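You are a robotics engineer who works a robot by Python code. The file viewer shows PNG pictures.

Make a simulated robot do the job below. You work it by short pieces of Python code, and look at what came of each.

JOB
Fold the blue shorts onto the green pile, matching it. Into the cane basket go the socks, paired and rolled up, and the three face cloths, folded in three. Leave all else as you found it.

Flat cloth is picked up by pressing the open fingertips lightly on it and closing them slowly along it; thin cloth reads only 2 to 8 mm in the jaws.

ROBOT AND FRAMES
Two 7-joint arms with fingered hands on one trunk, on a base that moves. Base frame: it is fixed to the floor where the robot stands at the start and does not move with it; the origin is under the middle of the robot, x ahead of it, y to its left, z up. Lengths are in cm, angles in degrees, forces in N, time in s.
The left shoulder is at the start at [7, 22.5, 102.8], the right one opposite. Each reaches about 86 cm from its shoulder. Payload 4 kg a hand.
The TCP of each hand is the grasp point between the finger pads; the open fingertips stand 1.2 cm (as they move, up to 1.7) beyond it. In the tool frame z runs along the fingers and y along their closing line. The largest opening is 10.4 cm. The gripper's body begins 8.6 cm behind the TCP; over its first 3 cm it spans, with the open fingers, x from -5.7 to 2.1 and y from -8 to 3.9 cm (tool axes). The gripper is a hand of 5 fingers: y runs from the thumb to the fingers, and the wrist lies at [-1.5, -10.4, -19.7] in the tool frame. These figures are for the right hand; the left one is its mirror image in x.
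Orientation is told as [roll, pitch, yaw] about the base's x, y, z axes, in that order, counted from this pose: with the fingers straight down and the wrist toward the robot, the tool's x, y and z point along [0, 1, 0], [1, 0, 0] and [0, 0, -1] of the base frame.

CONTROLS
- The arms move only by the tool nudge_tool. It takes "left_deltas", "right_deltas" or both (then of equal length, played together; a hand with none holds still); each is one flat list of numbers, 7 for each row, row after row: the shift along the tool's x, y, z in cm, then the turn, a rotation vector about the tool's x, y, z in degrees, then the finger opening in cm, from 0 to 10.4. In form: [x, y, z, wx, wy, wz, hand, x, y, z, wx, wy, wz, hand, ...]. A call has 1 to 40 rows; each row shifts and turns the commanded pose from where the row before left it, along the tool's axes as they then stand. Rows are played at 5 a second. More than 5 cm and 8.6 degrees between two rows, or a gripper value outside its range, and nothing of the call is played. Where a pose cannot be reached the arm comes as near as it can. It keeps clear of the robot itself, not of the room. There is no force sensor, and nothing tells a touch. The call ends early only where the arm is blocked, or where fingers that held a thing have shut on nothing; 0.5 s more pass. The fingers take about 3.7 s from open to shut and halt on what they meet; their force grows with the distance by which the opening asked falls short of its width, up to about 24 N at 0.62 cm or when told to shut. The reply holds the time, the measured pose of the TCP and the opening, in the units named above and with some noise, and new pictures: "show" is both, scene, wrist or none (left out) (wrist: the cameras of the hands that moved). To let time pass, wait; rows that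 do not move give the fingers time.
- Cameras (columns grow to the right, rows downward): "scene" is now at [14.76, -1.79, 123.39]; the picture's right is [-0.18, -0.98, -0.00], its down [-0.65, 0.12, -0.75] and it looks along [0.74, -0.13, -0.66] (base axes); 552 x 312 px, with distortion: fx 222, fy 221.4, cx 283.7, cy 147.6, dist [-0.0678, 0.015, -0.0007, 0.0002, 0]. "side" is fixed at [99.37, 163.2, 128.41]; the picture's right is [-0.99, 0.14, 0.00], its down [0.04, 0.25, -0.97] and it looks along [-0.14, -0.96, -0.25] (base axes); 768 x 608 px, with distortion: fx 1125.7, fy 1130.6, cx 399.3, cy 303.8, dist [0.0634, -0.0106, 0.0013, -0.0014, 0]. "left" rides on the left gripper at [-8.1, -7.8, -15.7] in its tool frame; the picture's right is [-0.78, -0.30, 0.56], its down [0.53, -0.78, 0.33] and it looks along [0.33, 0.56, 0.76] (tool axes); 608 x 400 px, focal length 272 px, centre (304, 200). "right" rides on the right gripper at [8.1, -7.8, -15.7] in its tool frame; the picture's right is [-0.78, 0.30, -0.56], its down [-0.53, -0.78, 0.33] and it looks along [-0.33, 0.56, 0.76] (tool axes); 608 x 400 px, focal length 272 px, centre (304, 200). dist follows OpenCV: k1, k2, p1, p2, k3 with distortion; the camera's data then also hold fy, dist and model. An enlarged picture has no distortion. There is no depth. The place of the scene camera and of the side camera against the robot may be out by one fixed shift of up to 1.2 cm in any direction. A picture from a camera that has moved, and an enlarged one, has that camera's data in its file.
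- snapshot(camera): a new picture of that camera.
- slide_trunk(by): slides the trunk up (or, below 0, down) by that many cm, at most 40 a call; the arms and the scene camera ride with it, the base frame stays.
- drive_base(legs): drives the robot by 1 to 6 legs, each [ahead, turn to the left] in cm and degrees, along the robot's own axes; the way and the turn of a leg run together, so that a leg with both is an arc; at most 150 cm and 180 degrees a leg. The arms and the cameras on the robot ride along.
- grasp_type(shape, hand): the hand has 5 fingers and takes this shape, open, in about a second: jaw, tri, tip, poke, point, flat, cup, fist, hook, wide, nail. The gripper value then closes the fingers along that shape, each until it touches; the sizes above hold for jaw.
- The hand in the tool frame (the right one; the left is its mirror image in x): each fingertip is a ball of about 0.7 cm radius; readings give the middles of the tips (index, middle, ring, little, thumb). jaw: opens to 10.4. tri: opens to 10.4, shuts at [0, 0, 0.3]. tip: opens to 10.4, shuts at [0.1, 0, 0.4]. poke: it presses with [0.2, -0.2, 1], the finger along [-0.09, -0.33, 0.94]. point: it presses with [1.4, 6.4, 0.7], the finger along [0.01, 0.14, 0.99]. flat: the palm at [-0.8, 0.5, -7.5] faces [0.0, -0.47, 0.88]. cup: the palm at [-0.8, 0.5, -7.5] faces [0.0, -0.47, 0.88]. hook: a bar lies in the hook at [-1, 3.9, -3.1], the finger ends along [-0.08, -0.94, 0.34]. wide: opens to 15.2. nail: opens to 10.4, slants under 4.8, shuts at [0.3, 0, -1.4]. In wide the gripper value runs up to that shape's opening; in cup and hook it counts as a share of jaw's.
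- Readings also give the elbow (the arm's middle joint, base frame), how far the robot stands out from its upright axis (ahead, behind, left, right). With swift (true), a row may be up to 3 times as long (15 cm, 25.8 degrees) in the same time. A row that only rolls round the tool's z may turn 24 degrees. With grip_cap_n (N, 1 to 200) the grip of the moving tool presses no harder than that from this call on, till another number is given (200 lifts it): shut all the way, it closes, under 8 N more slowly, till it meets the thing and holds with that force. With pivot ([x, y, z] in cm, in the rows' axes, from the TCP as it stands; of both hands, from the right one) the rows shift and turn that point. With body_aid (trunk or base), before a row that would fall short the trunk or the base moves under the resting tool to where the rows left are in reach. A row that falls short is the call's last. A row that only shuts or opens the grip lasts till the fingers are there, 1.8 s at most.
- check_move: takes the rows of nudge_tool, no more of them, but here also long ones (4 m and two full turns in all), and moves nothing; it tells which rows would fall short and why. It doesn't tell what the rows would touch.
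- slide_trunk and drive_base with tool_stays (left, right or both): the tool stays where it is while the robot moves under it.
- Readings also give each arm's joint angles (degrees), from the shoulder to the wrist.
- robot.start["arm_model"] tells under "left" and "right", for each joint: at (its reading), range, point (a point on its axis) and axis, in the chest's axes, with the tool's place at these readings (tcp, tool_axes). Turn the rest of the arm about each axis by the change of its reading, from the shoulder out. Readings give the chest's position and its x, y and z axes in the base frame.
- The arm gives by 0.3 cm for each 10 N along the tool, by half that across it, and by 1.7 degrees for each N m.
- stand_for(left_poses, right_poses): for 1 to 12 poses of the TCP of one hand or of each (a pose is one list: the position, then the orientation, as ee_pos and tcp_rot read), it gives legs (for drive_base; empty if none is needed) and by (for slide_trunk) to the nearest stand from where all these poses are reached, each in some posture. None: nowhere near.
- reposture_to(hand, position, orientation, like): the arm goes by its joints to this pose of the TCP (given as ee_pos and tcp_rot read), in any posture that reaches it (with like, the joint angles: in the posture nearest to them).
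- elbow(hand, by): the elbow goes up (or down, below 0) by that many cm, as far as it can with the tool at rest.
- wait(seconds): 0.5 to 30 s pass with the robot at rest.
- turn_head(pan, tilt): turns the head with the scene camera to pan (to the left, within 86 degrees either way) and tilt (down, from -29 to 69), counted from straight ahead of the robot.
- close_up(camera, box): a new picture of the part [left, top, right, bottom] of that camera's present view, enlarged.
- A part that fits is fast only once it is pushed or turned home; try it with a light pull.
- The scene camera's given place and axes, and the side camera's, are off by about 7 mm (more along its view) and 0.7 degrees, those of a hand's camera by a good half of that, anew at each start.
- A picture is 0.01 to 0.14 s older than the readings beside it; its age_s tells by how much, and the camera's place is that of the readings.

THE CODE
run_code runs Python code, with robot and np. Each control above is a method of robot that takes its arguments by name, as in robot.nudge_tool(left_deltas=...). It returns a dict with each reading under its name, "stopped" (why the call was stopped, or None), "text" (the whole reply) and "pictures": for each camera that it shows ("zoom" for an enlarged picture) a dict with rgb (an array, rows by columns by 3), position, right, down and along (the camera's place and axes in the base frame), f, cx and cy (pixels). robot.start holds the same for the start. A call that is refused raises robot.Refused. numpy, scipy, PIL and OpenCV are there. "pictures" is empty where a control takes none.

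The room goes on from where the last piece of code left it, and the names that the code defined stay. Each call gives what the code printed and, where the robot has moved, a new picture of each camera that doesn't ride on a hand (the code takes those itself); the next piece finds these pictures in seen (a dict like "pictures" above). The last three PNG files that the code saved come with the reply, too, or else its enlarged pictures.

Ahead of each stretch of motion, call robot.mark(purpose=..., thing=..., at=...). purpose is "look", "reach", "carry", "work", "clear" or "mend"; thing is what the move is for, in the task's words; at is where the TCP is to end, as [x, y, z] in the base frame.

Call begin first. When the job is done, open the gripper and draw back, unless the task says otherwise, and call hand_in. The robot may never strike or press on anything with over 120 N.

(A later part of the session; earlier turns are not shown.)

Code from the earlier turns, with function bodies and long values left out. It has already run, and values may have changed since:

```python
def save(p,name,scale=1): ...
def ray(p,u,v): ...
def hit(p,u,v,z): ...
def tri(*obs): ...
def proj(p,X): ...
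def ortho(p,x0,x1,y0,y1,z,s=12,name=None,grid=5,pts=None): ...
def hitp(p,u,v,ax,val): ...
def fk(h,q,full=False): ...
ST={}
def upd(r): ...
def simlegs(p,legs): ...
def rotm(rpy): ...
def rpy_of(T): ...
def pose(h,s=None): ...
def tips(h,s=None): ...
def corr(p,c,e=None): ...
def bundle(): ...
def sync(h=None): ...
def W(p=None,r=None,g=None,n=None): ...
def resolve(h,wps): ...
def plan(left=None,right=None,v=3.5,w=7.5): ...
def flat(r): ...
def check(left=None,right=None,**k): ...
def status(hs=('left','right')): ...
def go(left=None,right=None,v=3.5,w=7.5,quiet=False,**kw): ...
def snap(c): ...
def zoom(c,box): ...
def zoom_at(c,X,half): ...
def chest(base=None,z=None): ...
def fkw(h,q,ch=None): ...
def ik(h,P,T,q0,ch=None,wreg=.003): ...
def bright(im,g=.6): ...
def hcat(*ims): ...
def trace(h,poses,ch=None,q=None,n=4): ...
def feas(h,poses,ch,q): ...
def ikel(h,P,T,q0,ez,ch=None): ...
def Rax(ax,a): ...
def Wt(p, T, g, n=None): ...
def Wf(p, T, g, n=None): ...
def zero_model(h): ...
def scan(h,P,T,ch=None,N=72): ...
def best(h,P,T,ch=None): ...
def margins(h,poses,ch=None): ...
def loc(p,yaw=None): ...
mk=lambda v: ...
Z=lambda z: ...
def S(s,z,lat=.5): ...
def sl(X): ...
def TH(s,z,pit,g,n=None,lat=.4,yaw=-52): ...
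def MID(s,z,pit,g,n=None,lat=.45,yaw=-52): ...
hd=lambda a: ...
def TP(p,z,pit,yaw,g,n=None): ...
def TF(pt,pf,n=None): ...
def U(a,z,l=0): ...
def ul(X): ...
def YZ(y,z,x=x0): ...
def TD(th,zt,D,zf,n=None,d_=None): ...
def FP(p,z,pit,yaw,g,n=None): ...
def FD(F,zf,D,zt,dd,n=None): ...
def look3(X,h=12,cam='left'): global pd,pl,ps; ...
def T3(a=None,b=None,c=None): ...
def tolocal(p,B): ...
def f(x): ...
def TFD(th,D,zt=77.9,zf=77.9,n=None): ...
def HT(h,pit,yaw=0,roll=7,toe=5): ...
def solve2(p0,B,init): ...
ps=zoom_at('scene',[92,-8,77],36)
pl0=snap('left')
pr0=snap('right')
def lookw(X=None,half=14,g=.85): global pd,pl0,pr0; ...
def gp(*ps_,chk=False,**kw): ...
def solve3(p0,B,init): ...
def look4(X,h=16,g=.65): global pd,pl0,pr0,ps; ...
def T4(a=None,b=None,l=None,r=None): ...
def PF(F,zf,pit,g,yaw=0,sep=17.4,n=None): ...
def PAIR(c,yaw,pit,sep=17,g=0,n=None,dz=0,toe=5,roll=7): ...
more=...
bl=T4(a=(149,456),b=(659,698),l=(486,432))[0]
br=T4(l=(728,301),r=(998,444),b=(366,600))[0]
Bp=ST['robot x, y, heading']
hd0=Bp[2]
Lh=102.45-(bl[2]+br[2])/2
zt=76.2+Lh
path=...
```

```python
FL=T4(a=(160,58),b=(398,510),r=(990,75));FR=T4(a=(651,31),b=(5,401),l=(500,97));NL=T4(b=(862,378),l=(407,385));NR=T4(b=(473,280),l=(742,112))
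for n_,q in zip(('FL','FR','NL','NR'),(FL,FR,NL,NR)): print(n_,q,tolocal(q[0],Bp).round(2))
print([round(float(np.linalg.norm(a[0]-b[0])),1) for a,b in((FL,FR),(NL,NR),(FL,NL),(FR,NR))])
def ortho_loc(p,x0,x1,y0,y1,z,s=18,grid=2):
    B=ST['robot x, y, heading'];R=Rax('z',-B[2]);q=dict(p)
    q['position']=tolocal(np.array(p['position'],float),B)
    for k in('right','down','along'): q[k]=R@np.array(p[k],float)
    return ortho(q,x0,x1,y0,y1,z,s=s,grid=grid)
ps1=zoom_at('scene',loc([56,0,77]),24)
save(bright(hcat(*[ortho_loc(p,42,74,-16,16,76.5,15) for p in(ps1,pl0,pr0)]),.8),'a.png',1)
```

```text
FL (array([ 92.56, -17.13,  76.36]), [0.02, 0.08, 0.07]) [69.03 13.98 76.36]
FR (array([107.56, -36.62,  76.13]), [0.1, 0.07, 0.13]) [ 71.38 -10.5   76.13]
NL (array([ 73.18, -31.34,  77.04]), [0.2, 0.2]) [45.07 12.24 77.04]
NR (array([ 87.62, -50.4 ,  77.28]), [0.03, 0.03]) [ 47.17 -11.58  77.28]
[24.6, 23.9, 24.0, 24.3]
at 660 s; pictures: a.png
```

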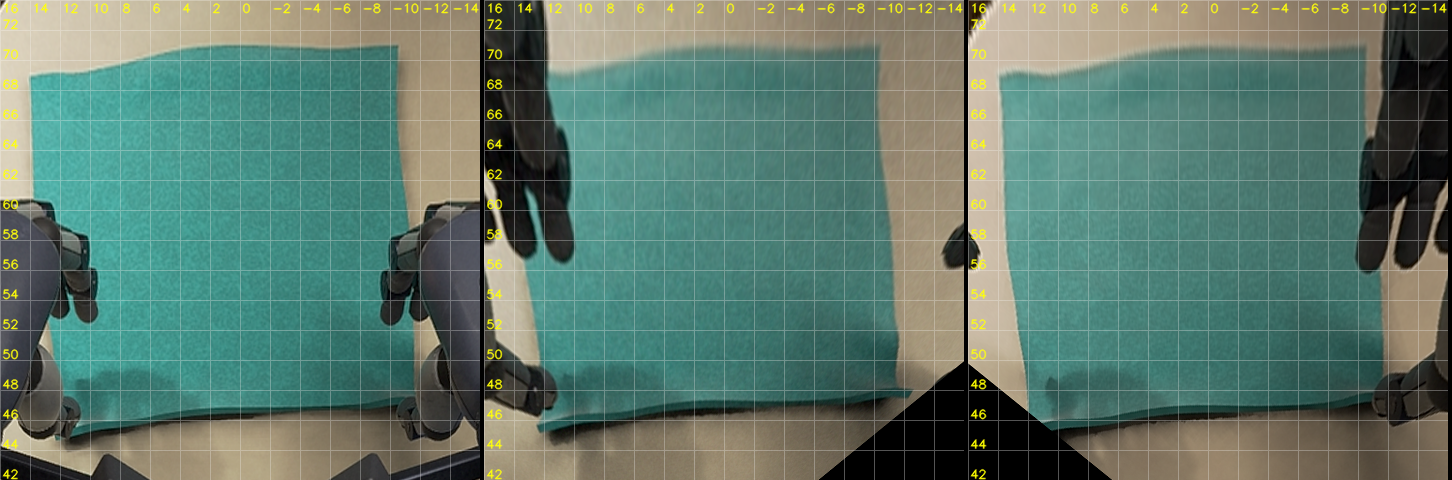

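```python
yw=hd0+4.4;c=np.array(loc([53.75,0.75,0]))
robot.mark(purpose='reach',thing='teal face cloth',at=list(PAIR(c+[0,0,77.3],yw,-2.5,17.1)[0]['p'].round(1)))
path=[PAIR(c+[0,0,79.3],yw,-2.5,17.1,4.1,n=4),PAIR(c+[0,0,77.28],yw,-2.5,17.1,4.1,n=3)]
gp(*path,chk=True)
gp(*path)
robot.mark(purpose='work',thing='teal face cloth',at=list(PAIR(c+[0,0,77.3],yw,-2.5,17.1)[0]['p'].round(1)))
go(left=[W(g=0,n=8),W(g=0,n=2)],right=[W(g=0,n=8),W(g=0,n=2)],grip_cap_n=14)
look4(loc([55,0,77]),17,.75)
```

```text
7 rows: every row is in reach
left fingertips at the last pose, as now bent (base frame): [[84.2, -28.8, 77.1], [83.3, -27.4, 76.9], [82.4, -25.8, 77.1], [81.8, -24.5, 78.1], [79.3, -31.0, 76.9]]
right fingertips at the last pose, as now bent (base frame): [[93.2, -41.1, 77.0], [94.3, -42.4, 76.8], [95.5, -43.7, 77.0], [96.7, -44.8, 78.0], [89.7, -45.1, 76.9]]
left pos [ 81.63 -29.62  77.5 ] rot [-6.8, -2.5, 31.5] w 4.12 err [ 0.07 -0.03  0.22] 0.0 q [68.3, 40.5, -84.4, 114.2, 34.3, -72.5, 80.6] elb [45.3, -13.5, 97.7]
   tips [[-0.59, 2.67, 0.38], [1.09, 2.67, 0.43], [2.68, 2.91, 0.05], [4.18, 2.93, -1.19], [0.02, -2.79, 0.29]] low z [76.61 76.36 76.56 77.61 76.39]
right pos [ 91.76 -43.29  77.49] rot [7.1, -2.5, 41.5] w 4.19 err [0.03 0.04 0.21] 0.3 q [72.5, 39.3, -88.4, 110.1, 38.9, -63.8, 74.0] elb [91.3, -84.1, 99.2]
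   tips [[0.61, 2.69, 0.37], [-1.13, 2.68, 0.39], [-2.81, 2.87, -0.01], [-4.26, 2.95, -1.19], [0.01, -2.83, 0.2]] low z [76.62 76.38 76.58 77.57 76.47]
t 662.0 base [41.51, -65.66, 32.1] chest z 107.26
left pos [ 81.61 -29.65  77.44] rot [-6.7, -2.6, 31.4] w 0.92 err [ 0.05 -0.06  0.16] 0.2 q [68.3, 40.6, -84.5, 114.3, 34.2, -72.5, 80.6] elb [45.3, -13.5, 97.7]
   tips [[-0.58, 1.24, 0.41], [1.14, 1.01, 0.29], [2.65, 0.77, 0.1], [4.15, 0.83, -1.2], [-0.25, -0.46, 0.1]] low z [76.46 76.37 76.37 77.48 76.65]
right pos [ 91.87 -43.24  77.5 ] rot [7.0, -2.7, 41.5] w 0.92 err [0.14 0.09 0.22] 0.3 q [72.5, 39.3, -88.4, 110.1, 38.7, -63.8, 74.0] elb [91.3, -84.1, 99.2]
   tips [[0.58, 1.11, 0.35], [-1.07, 1.28, 0.3], [-2.68, 0.8, 0.19], [-4.18, 0.87, -1.17], [0.2, -0.4, 0.08]] low z [76.58 76.43 76.32 77.49 76.73]
t 664.7 base [41.51, -65.66, 32.1] chest z 107.24
at 665 s; pictures: scene, side, a.png, b.png, c.png
```

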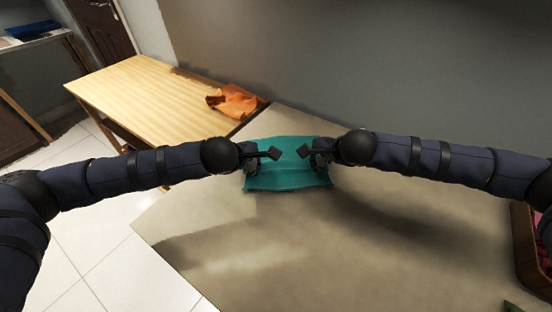

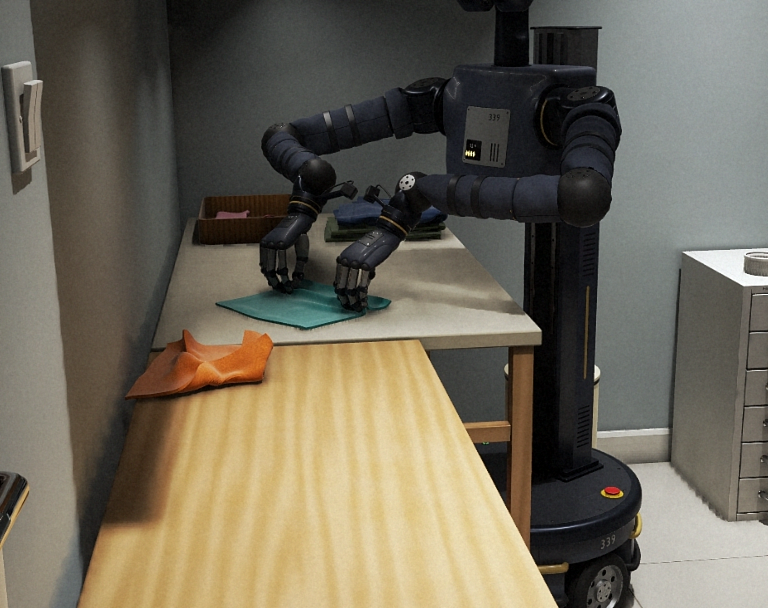

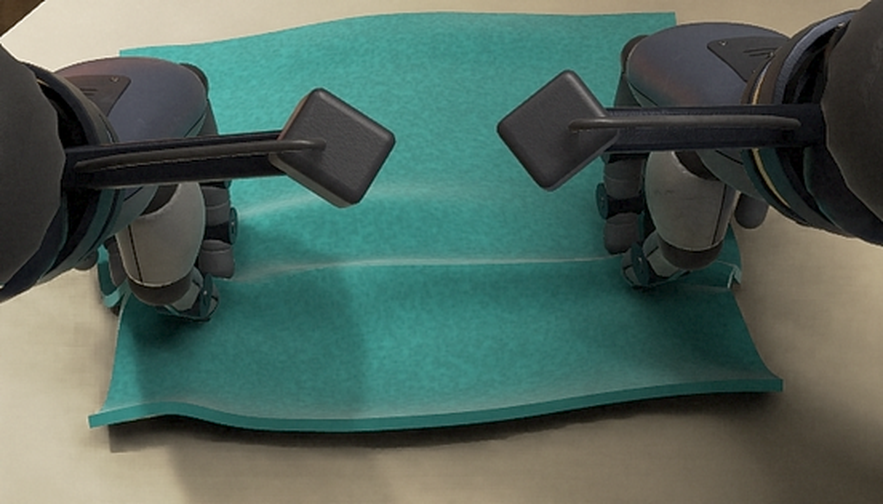

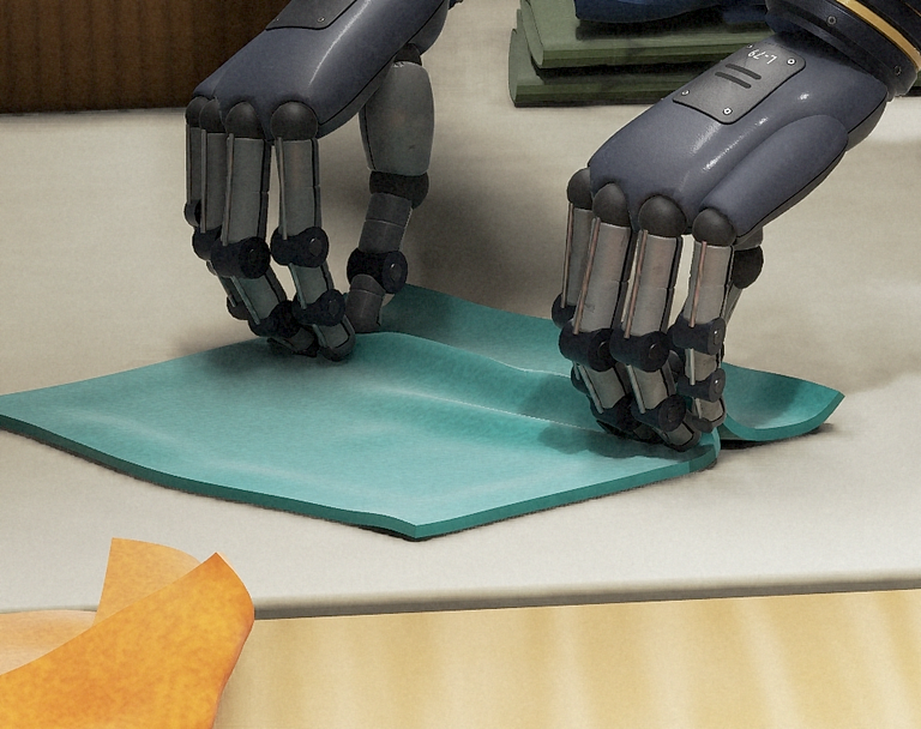

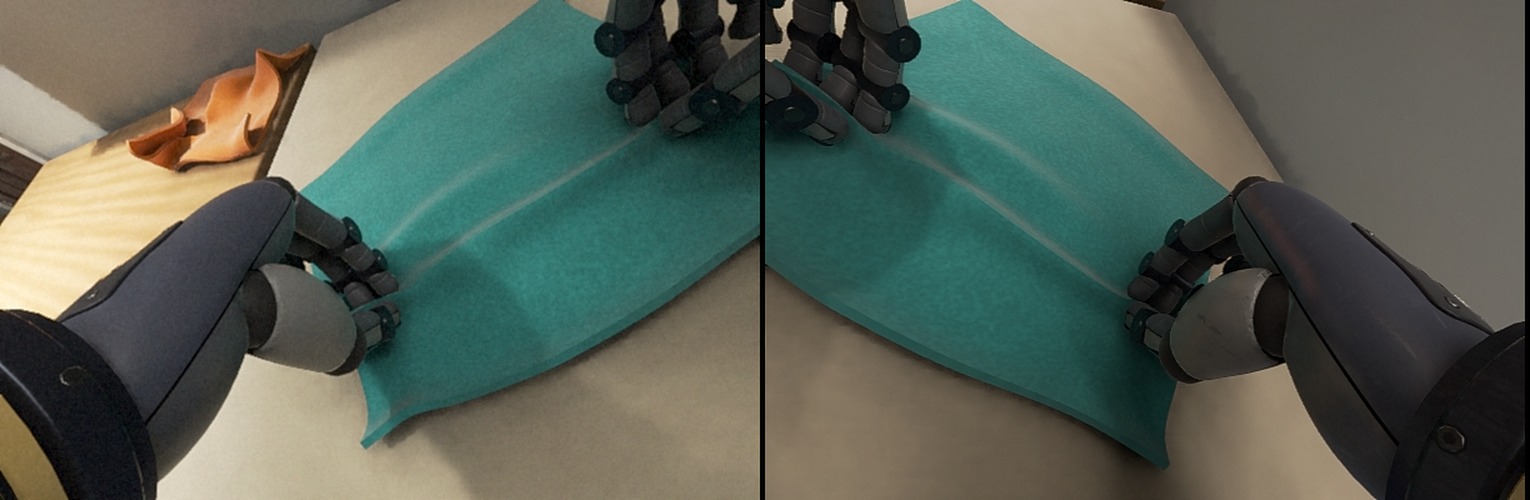

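```python
robot.mark(purpose='carry',thing='teal face cloth',at=[96,-89,100])
path=[PAIR(loc([54.3,0.7,81]),yw,-3,17.2,n=3),PAIR(loc([57,-0.5,90]),yw+1,-8,17.4,n=4),PAIR(loc([60,-4,100]),hd0+8,-15,17.5,n=4)]
gp(*path)
look4(loc([60,-4,92]),16,.75)
```

```text
left pos [ 88.87 -30.5  100.07] rot [-5.5, -14.7, 34.9] w 0.79 err [ 0.04 -0.03  0.07] 0.3 q [90.3, 28.7, -74.6, 108.0, 45.0, -89.1, 77.2] elb [52.9, -15.5, 108.2]
   tips [[-0.58, 1.24, 0.41], [1.0, 0.98, 0.3], [2.74, 0.55, 0.09], [4.24, 0.69, -1.1], [-0.06, -0.38, 0.0]] low z [ 99.34  99.24  99.17 100.21  99.28]
right pos [100.18 -43.89  99.88] rot [5.5, -15.0, 45.1] w 0.82 err [ 0.08 -0.03 -0.12] 0.3 q [91.4, 45.6, -76.7, 106.4, 58.5, -65.3, 53.8] elb [91.9, -87.1, 108.7]
   tips [[0.62, 1.18, 0.41], [-1.11, 1.11, 0.44], [-2.67, 0.63, 0.14], [-4.21, 0.82, -1.2], [0.2, -0.4, 0.08]] low z [ 99.15  98.94  98.96 100.16  99.02]
t 667.8 base [41.51, -65.66, 32.1] chest z 107.57
at 669 s; pictures: scene, side, a.png, b.png, c.png
```

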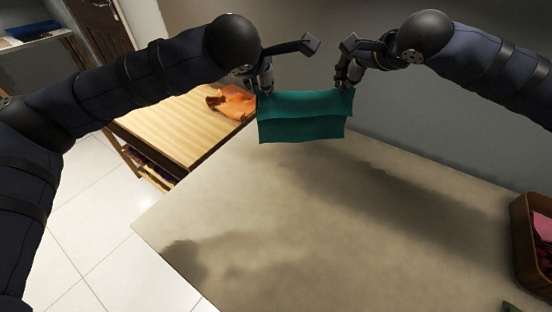

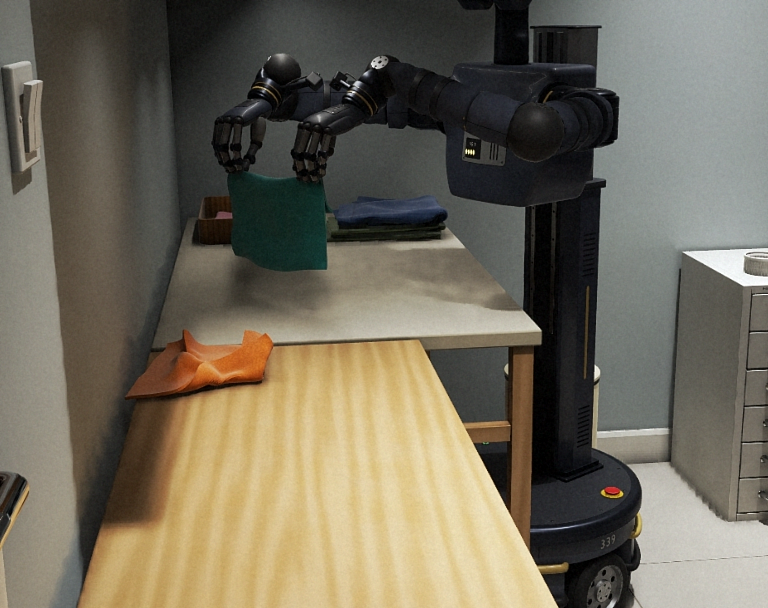

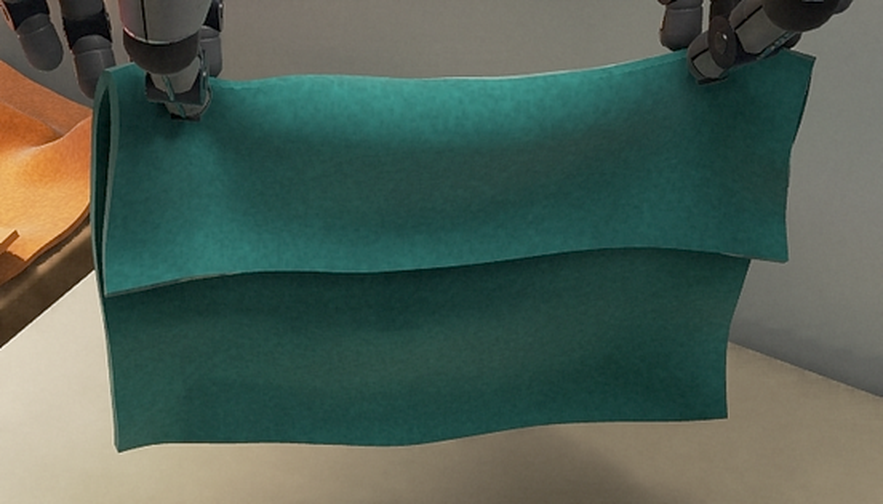

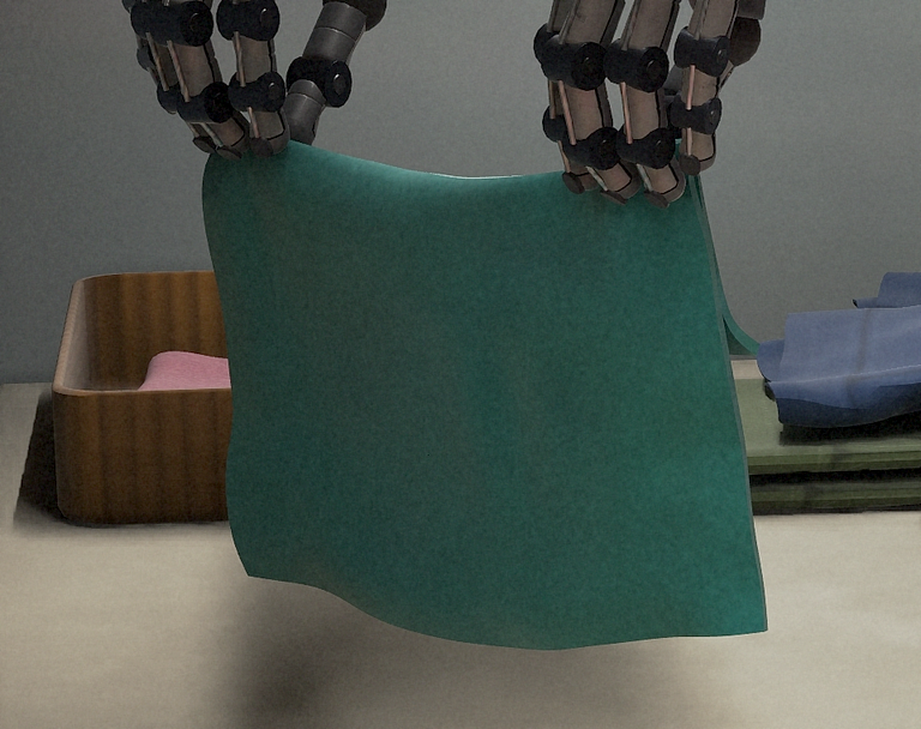

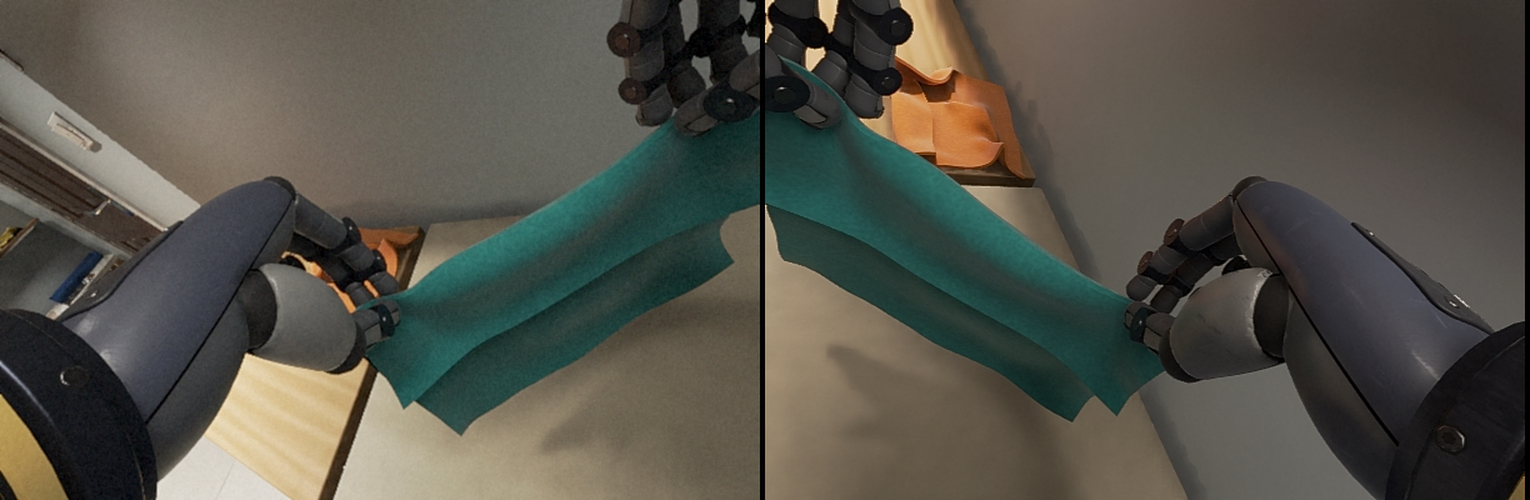

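```python
for n_,q in (('botL',T4(a=(119,451),b=(766,630),l=(462,435))),('botR',T4(a=(727,417),b=(249,575),r=(1073,421))),('flapL',T4(a=(107,295),l=(404,407))),('flapR',T4(a=(787,262),r=(1117,414)))):
    v=Rax('z',-(hd0+8))@(q[0]-np.array(loc([60,-4,100])));print(n_,v.round(1),q[1])
r=upd(robot.drive_base(legs=[[0,-59]]));print(r['stopped']);sync();status(['left','right'])
robot.mark(purpose='carry',thing='teal face cloth',at=[101,-99.6,99.5])
path=[PAIR([97.5,-103,100],-9,-15,17.5),PAIR([101,-108.3,99.5],0,-15,17.5)]
gp(*path,chk=True)
gp(*path,v=3,w=6)
look4([100,-108,86],19)
```

```text
botL [ -1.7  12.2 -15.4] [0.72, 0.59, 0.52]
botR [ -0.1 -12.2 -17. ] [0.19, 0.09, 0.24]
flapL [-2.  12.  -6.7] [0.08, 0.08]
flapR [ -1.7 -12.4  -8.2] [0.05, 0.05]
None
left pos [ 96.06 -89.65 100.01] rot [-5.5, -14.7, -25.3] w 0.79 err [0. 0. 0.] 0.0 q [90.2, 28.7, -74.5, 108.0, 44.9, -89.1, 77.2] elb [91.1, -51.1, 108.2]
   tips [[-0.58, 1.24, 0.41], [1.0, 0.89, 0.3], [2.74, 0.55, 0.09], [4.24, 0.69, -1.1], [-0.37, -0.53, 0.09]] low z [ 99.28  99.15  99.11 100.15  99.12]
right pos [  89.94 -106.09   99.89] rot [5.4, -14.9, -15.1] w 0.79 err [0. 0. 0.] 0.0 q [91.4, 45.7, -76.6, 106.6, 58.5, -65.4, 53.9] elb [48.3, -120.5, 108.6]
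   tips [[0.66, 1.16, 0.41], [-1.15, 1.17, 0.4], [-2.67, 0.63, 0.14], [-4.22, 0.7, -1.19], [0.08, -0.33, 0.01]] low z [ 99.15  99.    98.97 100.13  99.1 ]
t 675.4 base [41.45, -66.32, -27.7] chest z 107.57
6 rows: every row is in reach
left fingertips at the last pose, as now bent (base frame): [[102.1, -100.3, 99.5], [102.0, -98.7, 99.3], [101.7, -96.9, 99.3], [101.8, -95.3, 100.4], [100.4, -99.9, 99.3]]
right fingertips at the last pose, as now bent (base frame): [[102.2, -116.2, 99.5], [102.4, -118.0, 99.3], [101.9, -119.7, 99.3], [101.9, -121.3, 100.5], [100.6, -117.0, 99.4]]
left pos [100.96 -99.59  99.48] rot [-5.6, -14.7, -5.3] w 0.79 err [-0.04 -0.04 -0.02] 0.3 q [92.9, 4.8, -79.4, 73.1, 37.7, -93.4, 85.2] elb [87.6, -64.3, 109.7]
   tips [[-0.58, 1.24, 0.41], [1.0, 0.89, 0.3], [2.74, 0.55, 0.09], [4.24, 0.69, -1.1], [-0.29, -0.57, 0.17]] low z [98.75 98.62 98.57 99.61 98.5 ]
right pos [ 101.  -117.1   99.5] rot [5.7, -14.7, 5.3] w 0.79 err [ 0.   -0.05  0.  ] 0.3 q [88.6, 28.5, -67.4, 50.9, 92.6, -56.9, -15.0] elb [56.9, -115.9, 107.7]
   tips [[0.75, 1.05, 0.38], [-1.13, 1.01, 0.42], [-2.67, 0.63, 0.14], [-4.22, 0.7, -1.19], [0.24, -0.38, 0.04]] low z [98.77 98.54 98.57 99.72 98.69]
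t 677.4 base [41.45, -66.32, -27.6] chest z 107.63
at 678 s; pictures: scene, side, a.png, b.png, c.png
```

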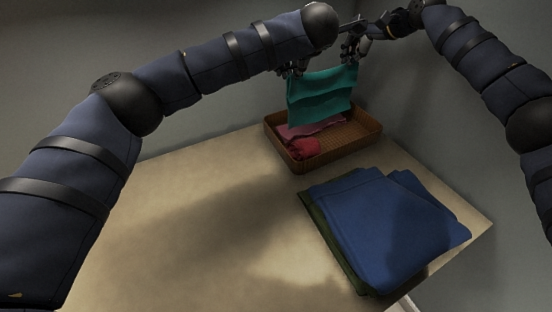

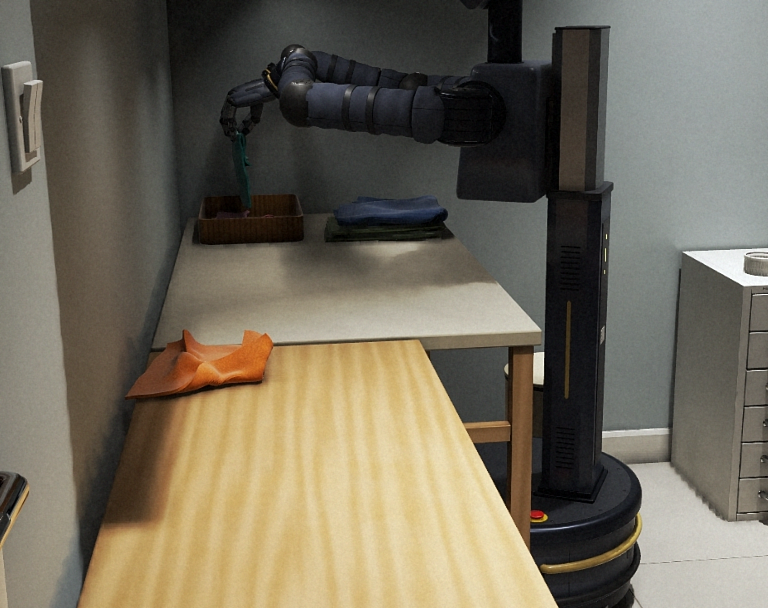

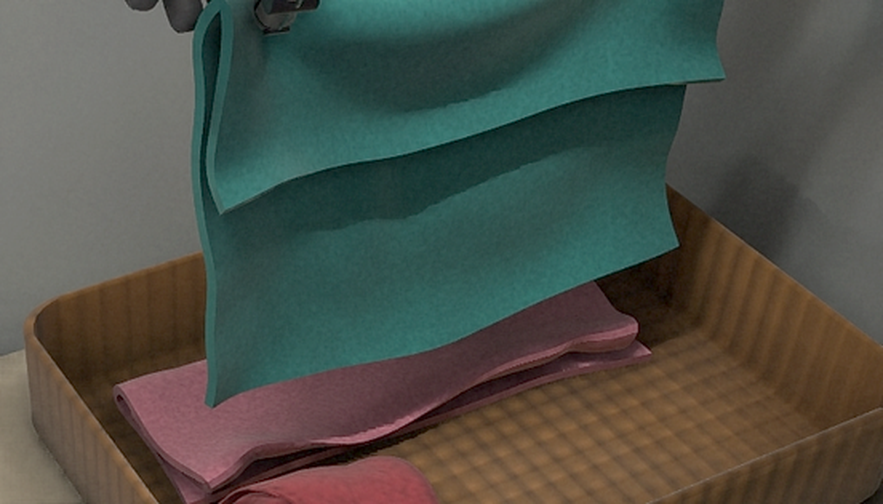

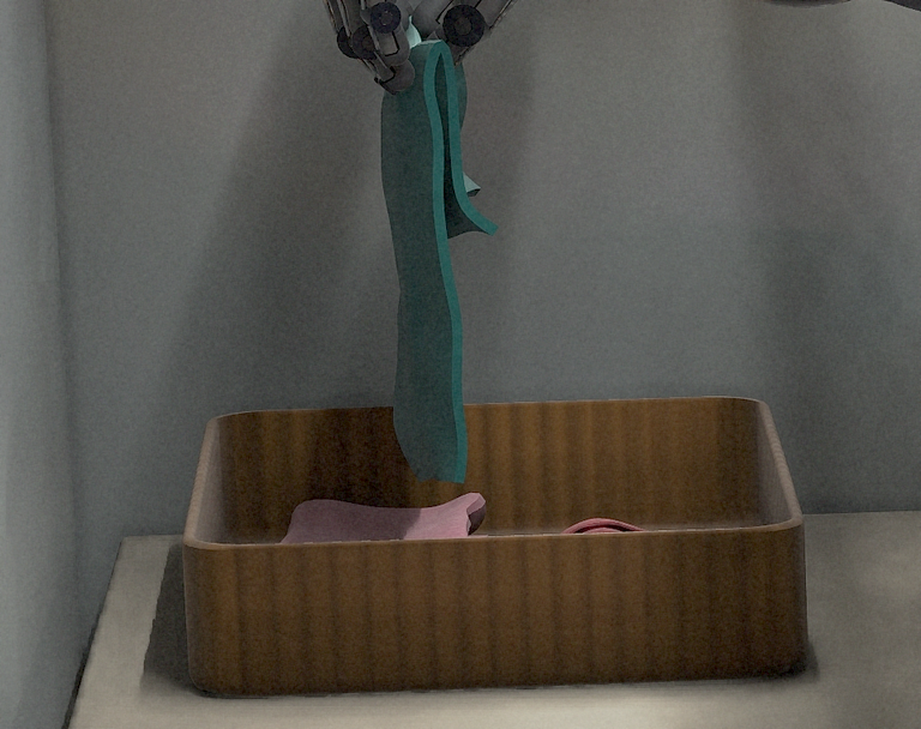

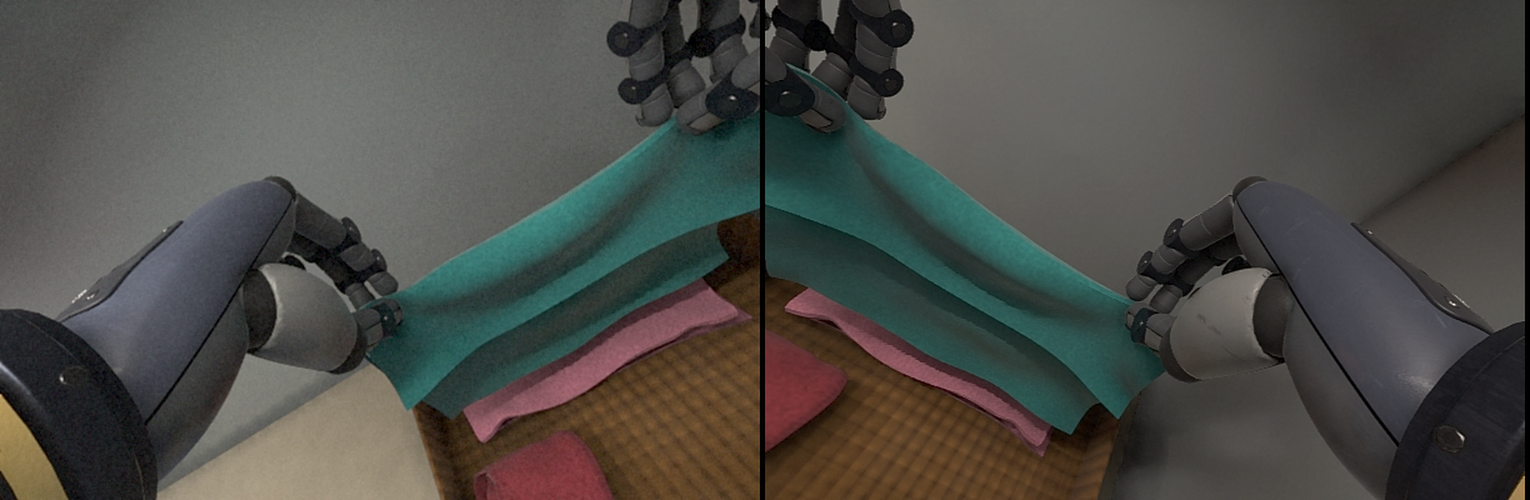

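```python
print('botL',T4(a=(212,405),b=(455,482),l=(453,419)),'botR',T4(a=(678,245),l=(728,257),r=(1069,433)))
print('flapL',T4(a=(221,213),b=(495,232),l=(408,409)),'flapR',T4(a=(723,79),b=(479,190),r=(1117,418)))
print('foldL',T4(a=(214,2),b=(437,43)))
print('pink near-left top',T4(a=(213,484),l=(484,441),r=(786,308)),'near-right bottom',T4(a=(651,352),l=(751,317),r=(1043,456)),'near-right top',T4(a=(636,320),b=(483,495)))
print('pink far-left',hit(ps,117/1.6,387/1.6,78.3))
```

```text
botL (array([100.27, -96.58,  83.08]), [0.75, 0.2, 0.59]) botR (array([ 100.61, -121.09,   82.28]), [0.87, 1.23, 0.57])
flapL (array([ 98.51, -96.57,  92.98]), [0.04, 0.06, 0.09]) flapR (array([  98.93, -120.77,   91.52]), [0.01, 0.04, 0.04])
foldL (array([100.36, -97.28, 100.19]), [0.0, 0.0])
pink near-left top (array([ 99.59, -96.77,  78.45]), [0.14, 0.09, 0.1]) near-right bottom (array([  99.33, -120.91,   76.52]), [0.05, 0.12, 0.08]) near-right top (array([  99.42, -119.61,   78.8 ]), [0.11, 0.11])
pink far-left [107.37493777 -96.04274723  78.3       ]
at 678 s; pictures: none, as the robot has not moved
```

```python
robot.mark(purpose='work',thing='teal face cloth',at=[106.5,-99.6,88.5])
path=[PAIR([100.3,-108.3,95.7],0,-15,17.5,dz=-.8,n=3),PAIR([101.4,-108.3,94.3],0,-15,17.5,dz=-.8,n=2),PAIR([104.8,-108.3,91.8],0,-19,17.5,dz=-.8,n=3),PAIR([107.0,-108.3,88.8],0,-25,17.5,dz=-.9,n=3)]
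gp(*path)
look4([102,-108,83],17)
```

```text
left pos [106.94 -99.5   88.33] rot [-4.6, -24.8, -5.6] w 0.79 err [-0.06  0.05 -0.02] 0.1 q [82.9, 5.8, -89.8, 67.9, 21.6, -80.0, 93.0] elb [87.7, -63.8, 103.6]
   tips [[-0.58, 1.24, 0.41], [1.0, 0.89, 0.3], [2.74, 0.55, 0.09], [4.24, 0.69, -1.1], [-0.28, -0.45, 0.11]] low z [87.82 87.66 87.58 88.61 87.36]
right pos [ 106.98 -117.07   89.25] rot [4.6, -24.8, 5.5] w 0.79 err [-0.02 -0.02  0.  ] 0.1 q [76.9, 19.7, -61.4, 36.9, 98.0, -39.6, -35.3] elb [60.1, -112.3, 101.4]
   tips [[0.71, 1.15, 0.4], [-1.13, 1.01, 0.42], [-2.67, 0.63, 0.14], [-4.22, 0.7, -1.19], [0.1, -0.33, 0.0]] low z [88.72 88.51 88.49 89.61 88.42]
t 681.2 base [41.45, -66.32, -27.6] chest z 107.63
at 682 s; pictures: scene, side, a.png, b.png, c.png
```

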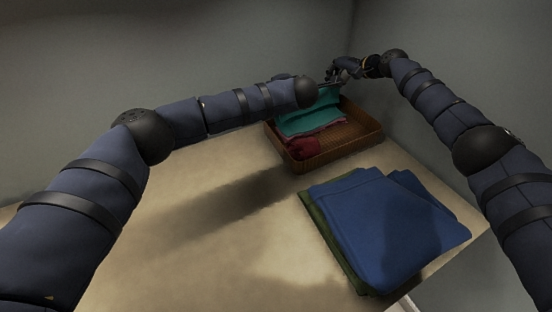

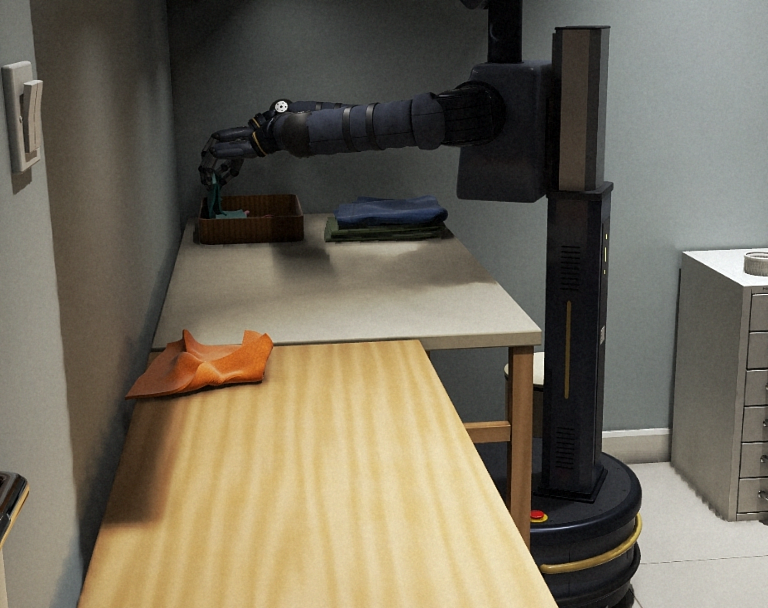

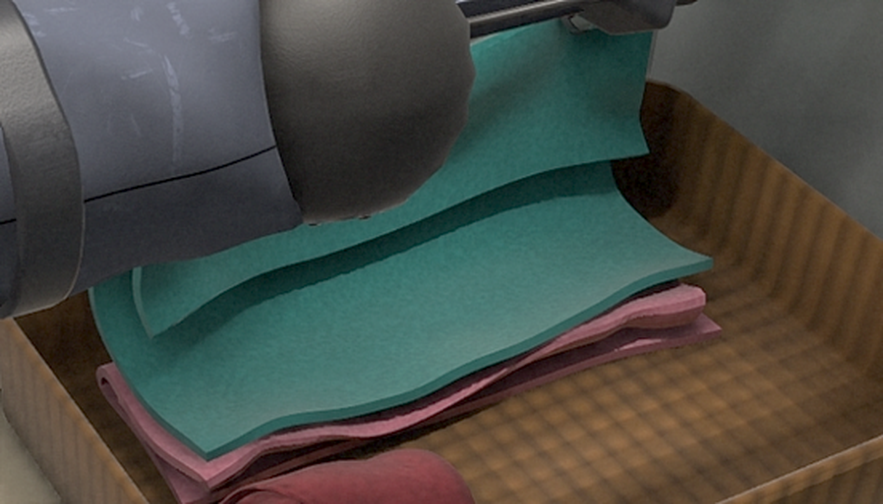

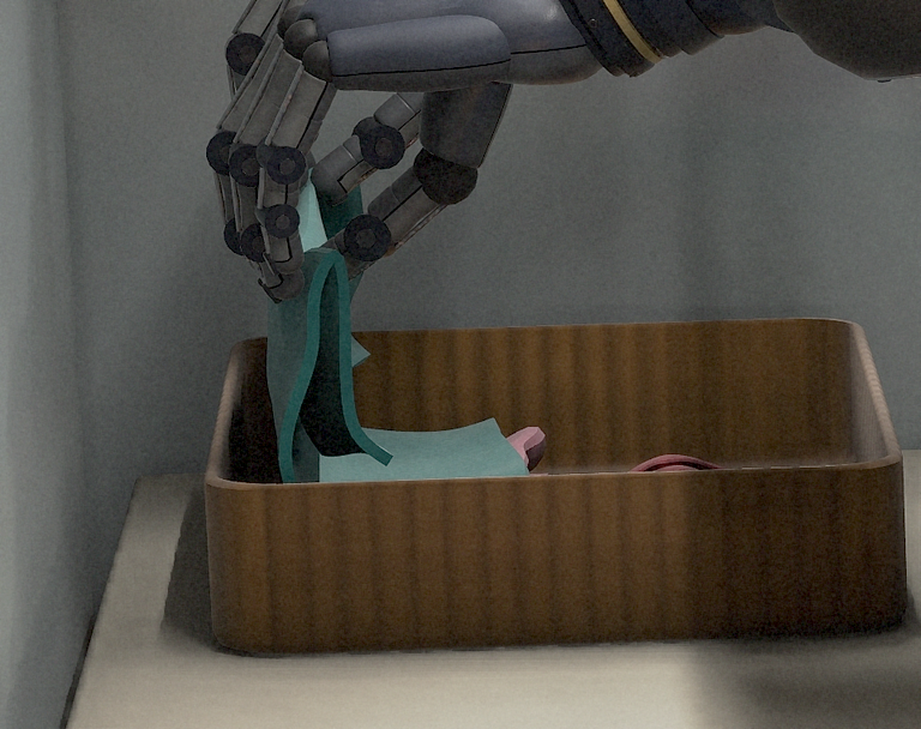

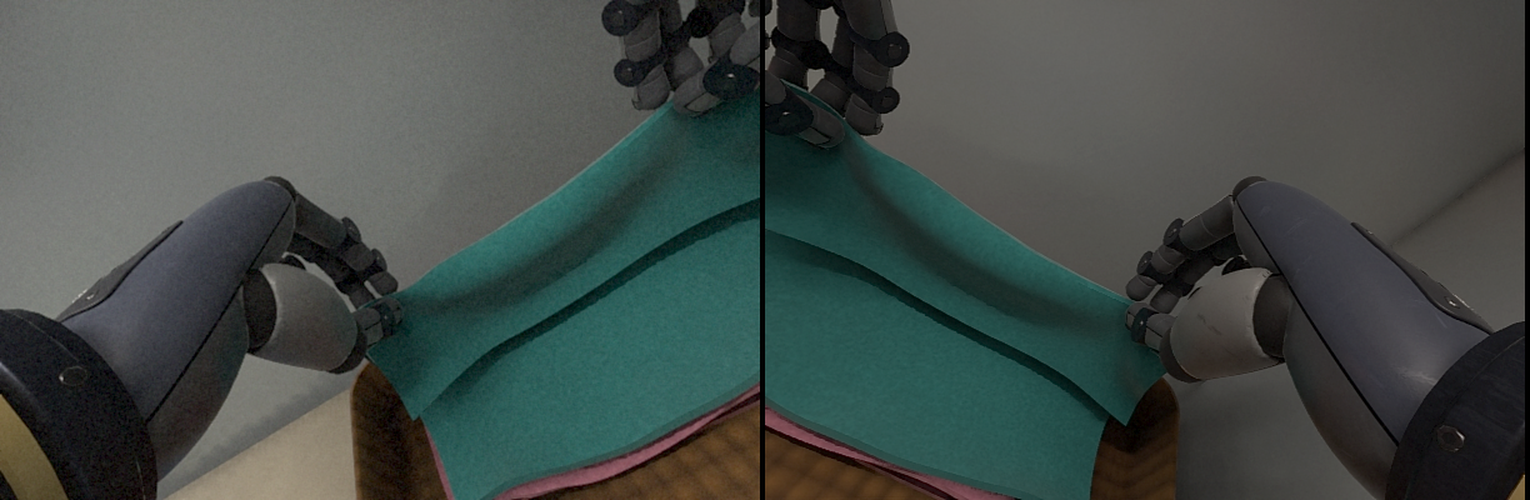

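```python
print('botL',hit(ps,207/1.6,452/1.6,79).round(1),'botR',T4(a=(712,258),b=(494,419)),'mid',hit(ps,430/1.6,383/1.6,78.6).round(1))
print('flapL',T4(a=(154,335),b=(389,462),l=(416,419)),'flapR',T4(a=(648,153),b=(370,355),r=(1126,426)))
path=[PAIR([107.6,-108.3,87.3],0,-29,17.5,dz=-1.0,n=2),PAIR([105.4,-108.3,86.6],0,-31,17.5,dz=-1.0,n=2),PAIR([103.1,-108.3,85.0],0,-33,17.5,dz=-.8,n=2),PAIR([101.7,-108.3,83.3],0,-34,17.5,dz=-.5,n=2)]
gp(*path,chk=True)
gp(*path)
look4([102,-108,81],16)
```

```text
botL [100.4 -97.1  79. ] botR (array([ 101.15, -121.39,   78.81]), [0.02, 0.02]) mid [ 100.2 -106.8   78.6]
flapL (array([104.72, -97.01,  81.62]), [0.11, 0.04, 0.14]) flapR (array([ 105.76, -121.19,   81.44]), [0.14, 0.06, 0.14])
8 rows: every row is in reach
left fingertips at the last pose, as now bent (base frame): [[102.7, -100.3, 83.4], [102.6, -98.7, 83.2], [102.4, -97.0, 83.1], [102.1, -95.3, 84.2], [101.3, -99.8, 82.7]]
right fingertips at the last pose, as now bent (base frame): [[102.8, -116.2, 83.9], [103.0, -118.0, 83.8], [102.6, -119.7, 83.7], [102.2, -121.3, 84.7], [101.4, -117.0, 83.4]]
left pos [101.57 -99.6   83.03] rot [-3.7, -33.7, -6.0] w 0.79 err [-0.13 -0.05 -0.02] 0.2 q [77.3, 3.4, -97.7, 75.3, 9.0, -88.6, 104.6] elb [86.6, -64.6, 99.9]
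   tips [[-0.66, 1.34, 0.4], [1.0, 0.89, 0.3], [2.74, 0.55, 0.09], [4.24, 0.69, -1.1], [-0.28, -0.45, 0.11]] low z [82.78 82.52 82.41 83.4  82.  ]
right pos [ 101.73 -117.01   83.54] rot [3.6, -34.0, 6.1] w 0.79 err [ 0.03  0.04 -0.01] 0.2 q [61.2, 32.9, -57.9, 60.2, 100.8, -25.5, -38.6] elb [52.0, -116.0, 94.6]
   tips [[0.68, 1.1, 0.43], [-1.13, 1.01, 0.42], [-2.67, 0.63, 0.14], [-4.22, 0.7, -1.19], [0.1, -0.33, 0.0]] low z [83.13 83.   82.94 84.   82.66]
t 683.9 base [41.45, -66.32, -27.6] chest z 107.48
at 684 s; pictures: scene, side, a.png, b.png, c.png
```

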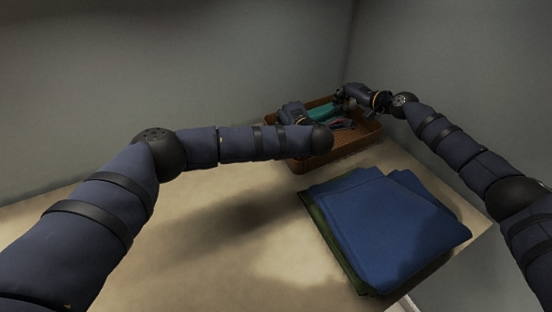

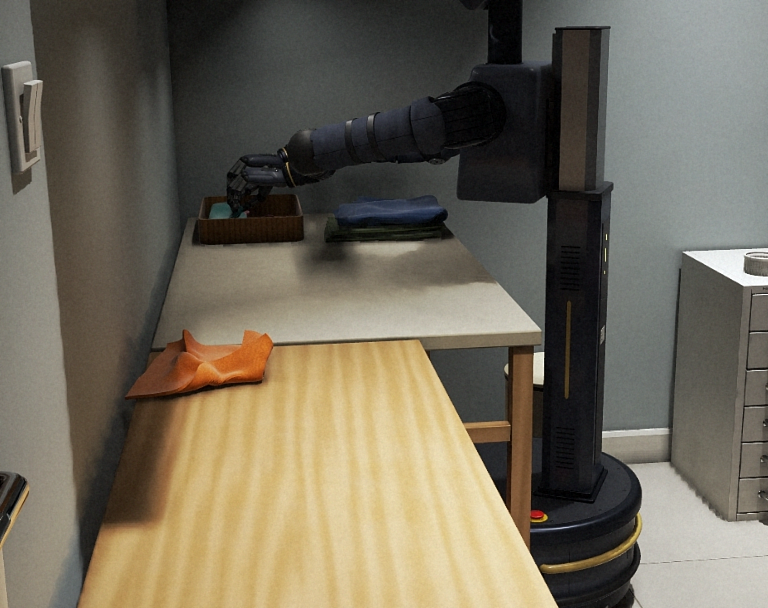

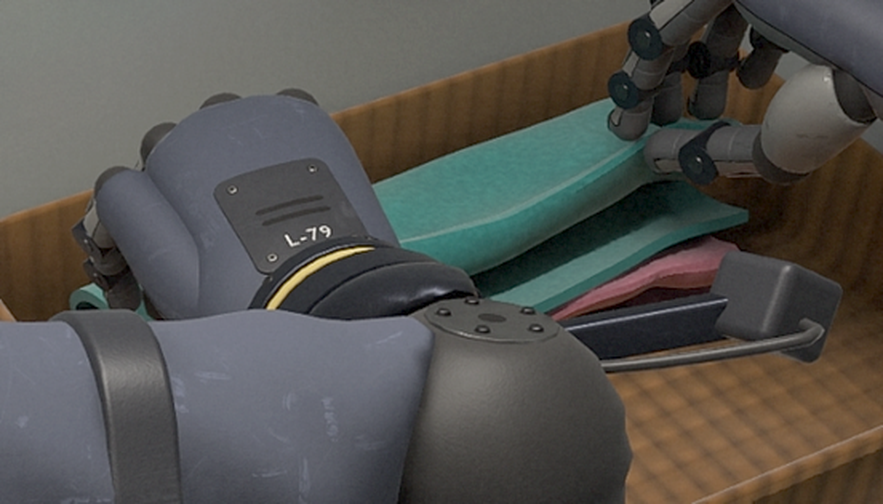

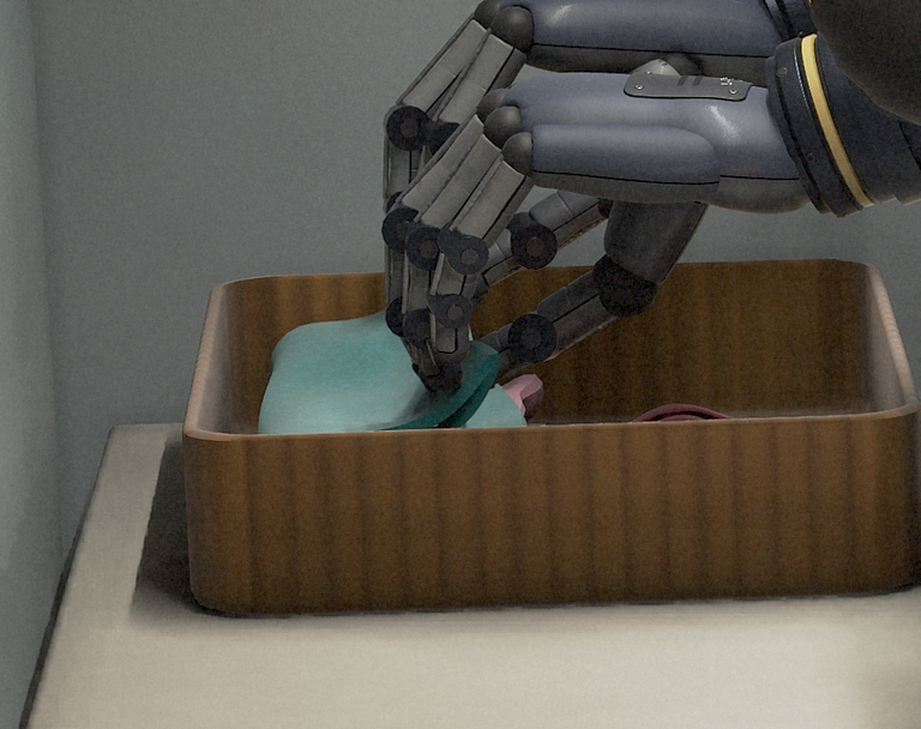

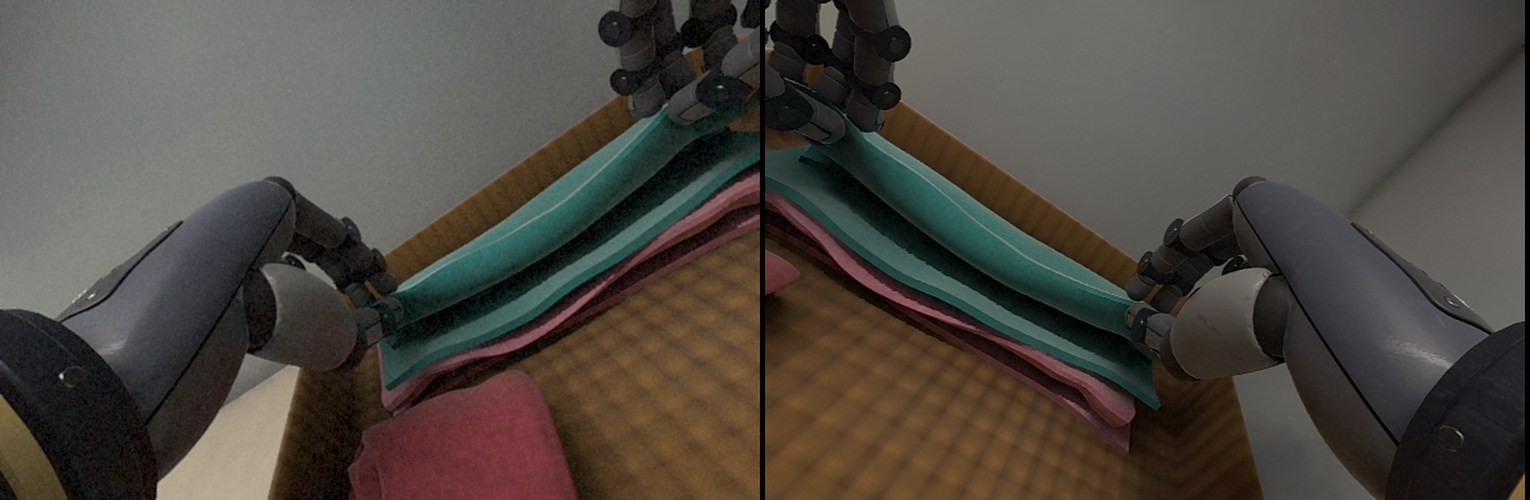

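```python
za=zoom('right',[0,70,130,170]);zb=zoom('left',[478,50,608,150]);zc=zoom('left',[260,210,390,310]);zd=zoom('right',[230,220,360,320])
save(hcat(bright(za['rgb'],.45),bright(zb['rgb'],.45)),'a.png',1.2);save(hcat(bright(zc['rgb'],.45),bright(zd['rgb'],.45)),'b.png',1.2)
ze=zoom_at('side',[105,-97,82],6);save(bright(ze['rgb'],.5),'c.png',1.1)
```

```text
at 684 s; pictures: a.png, b.png, c.png
```

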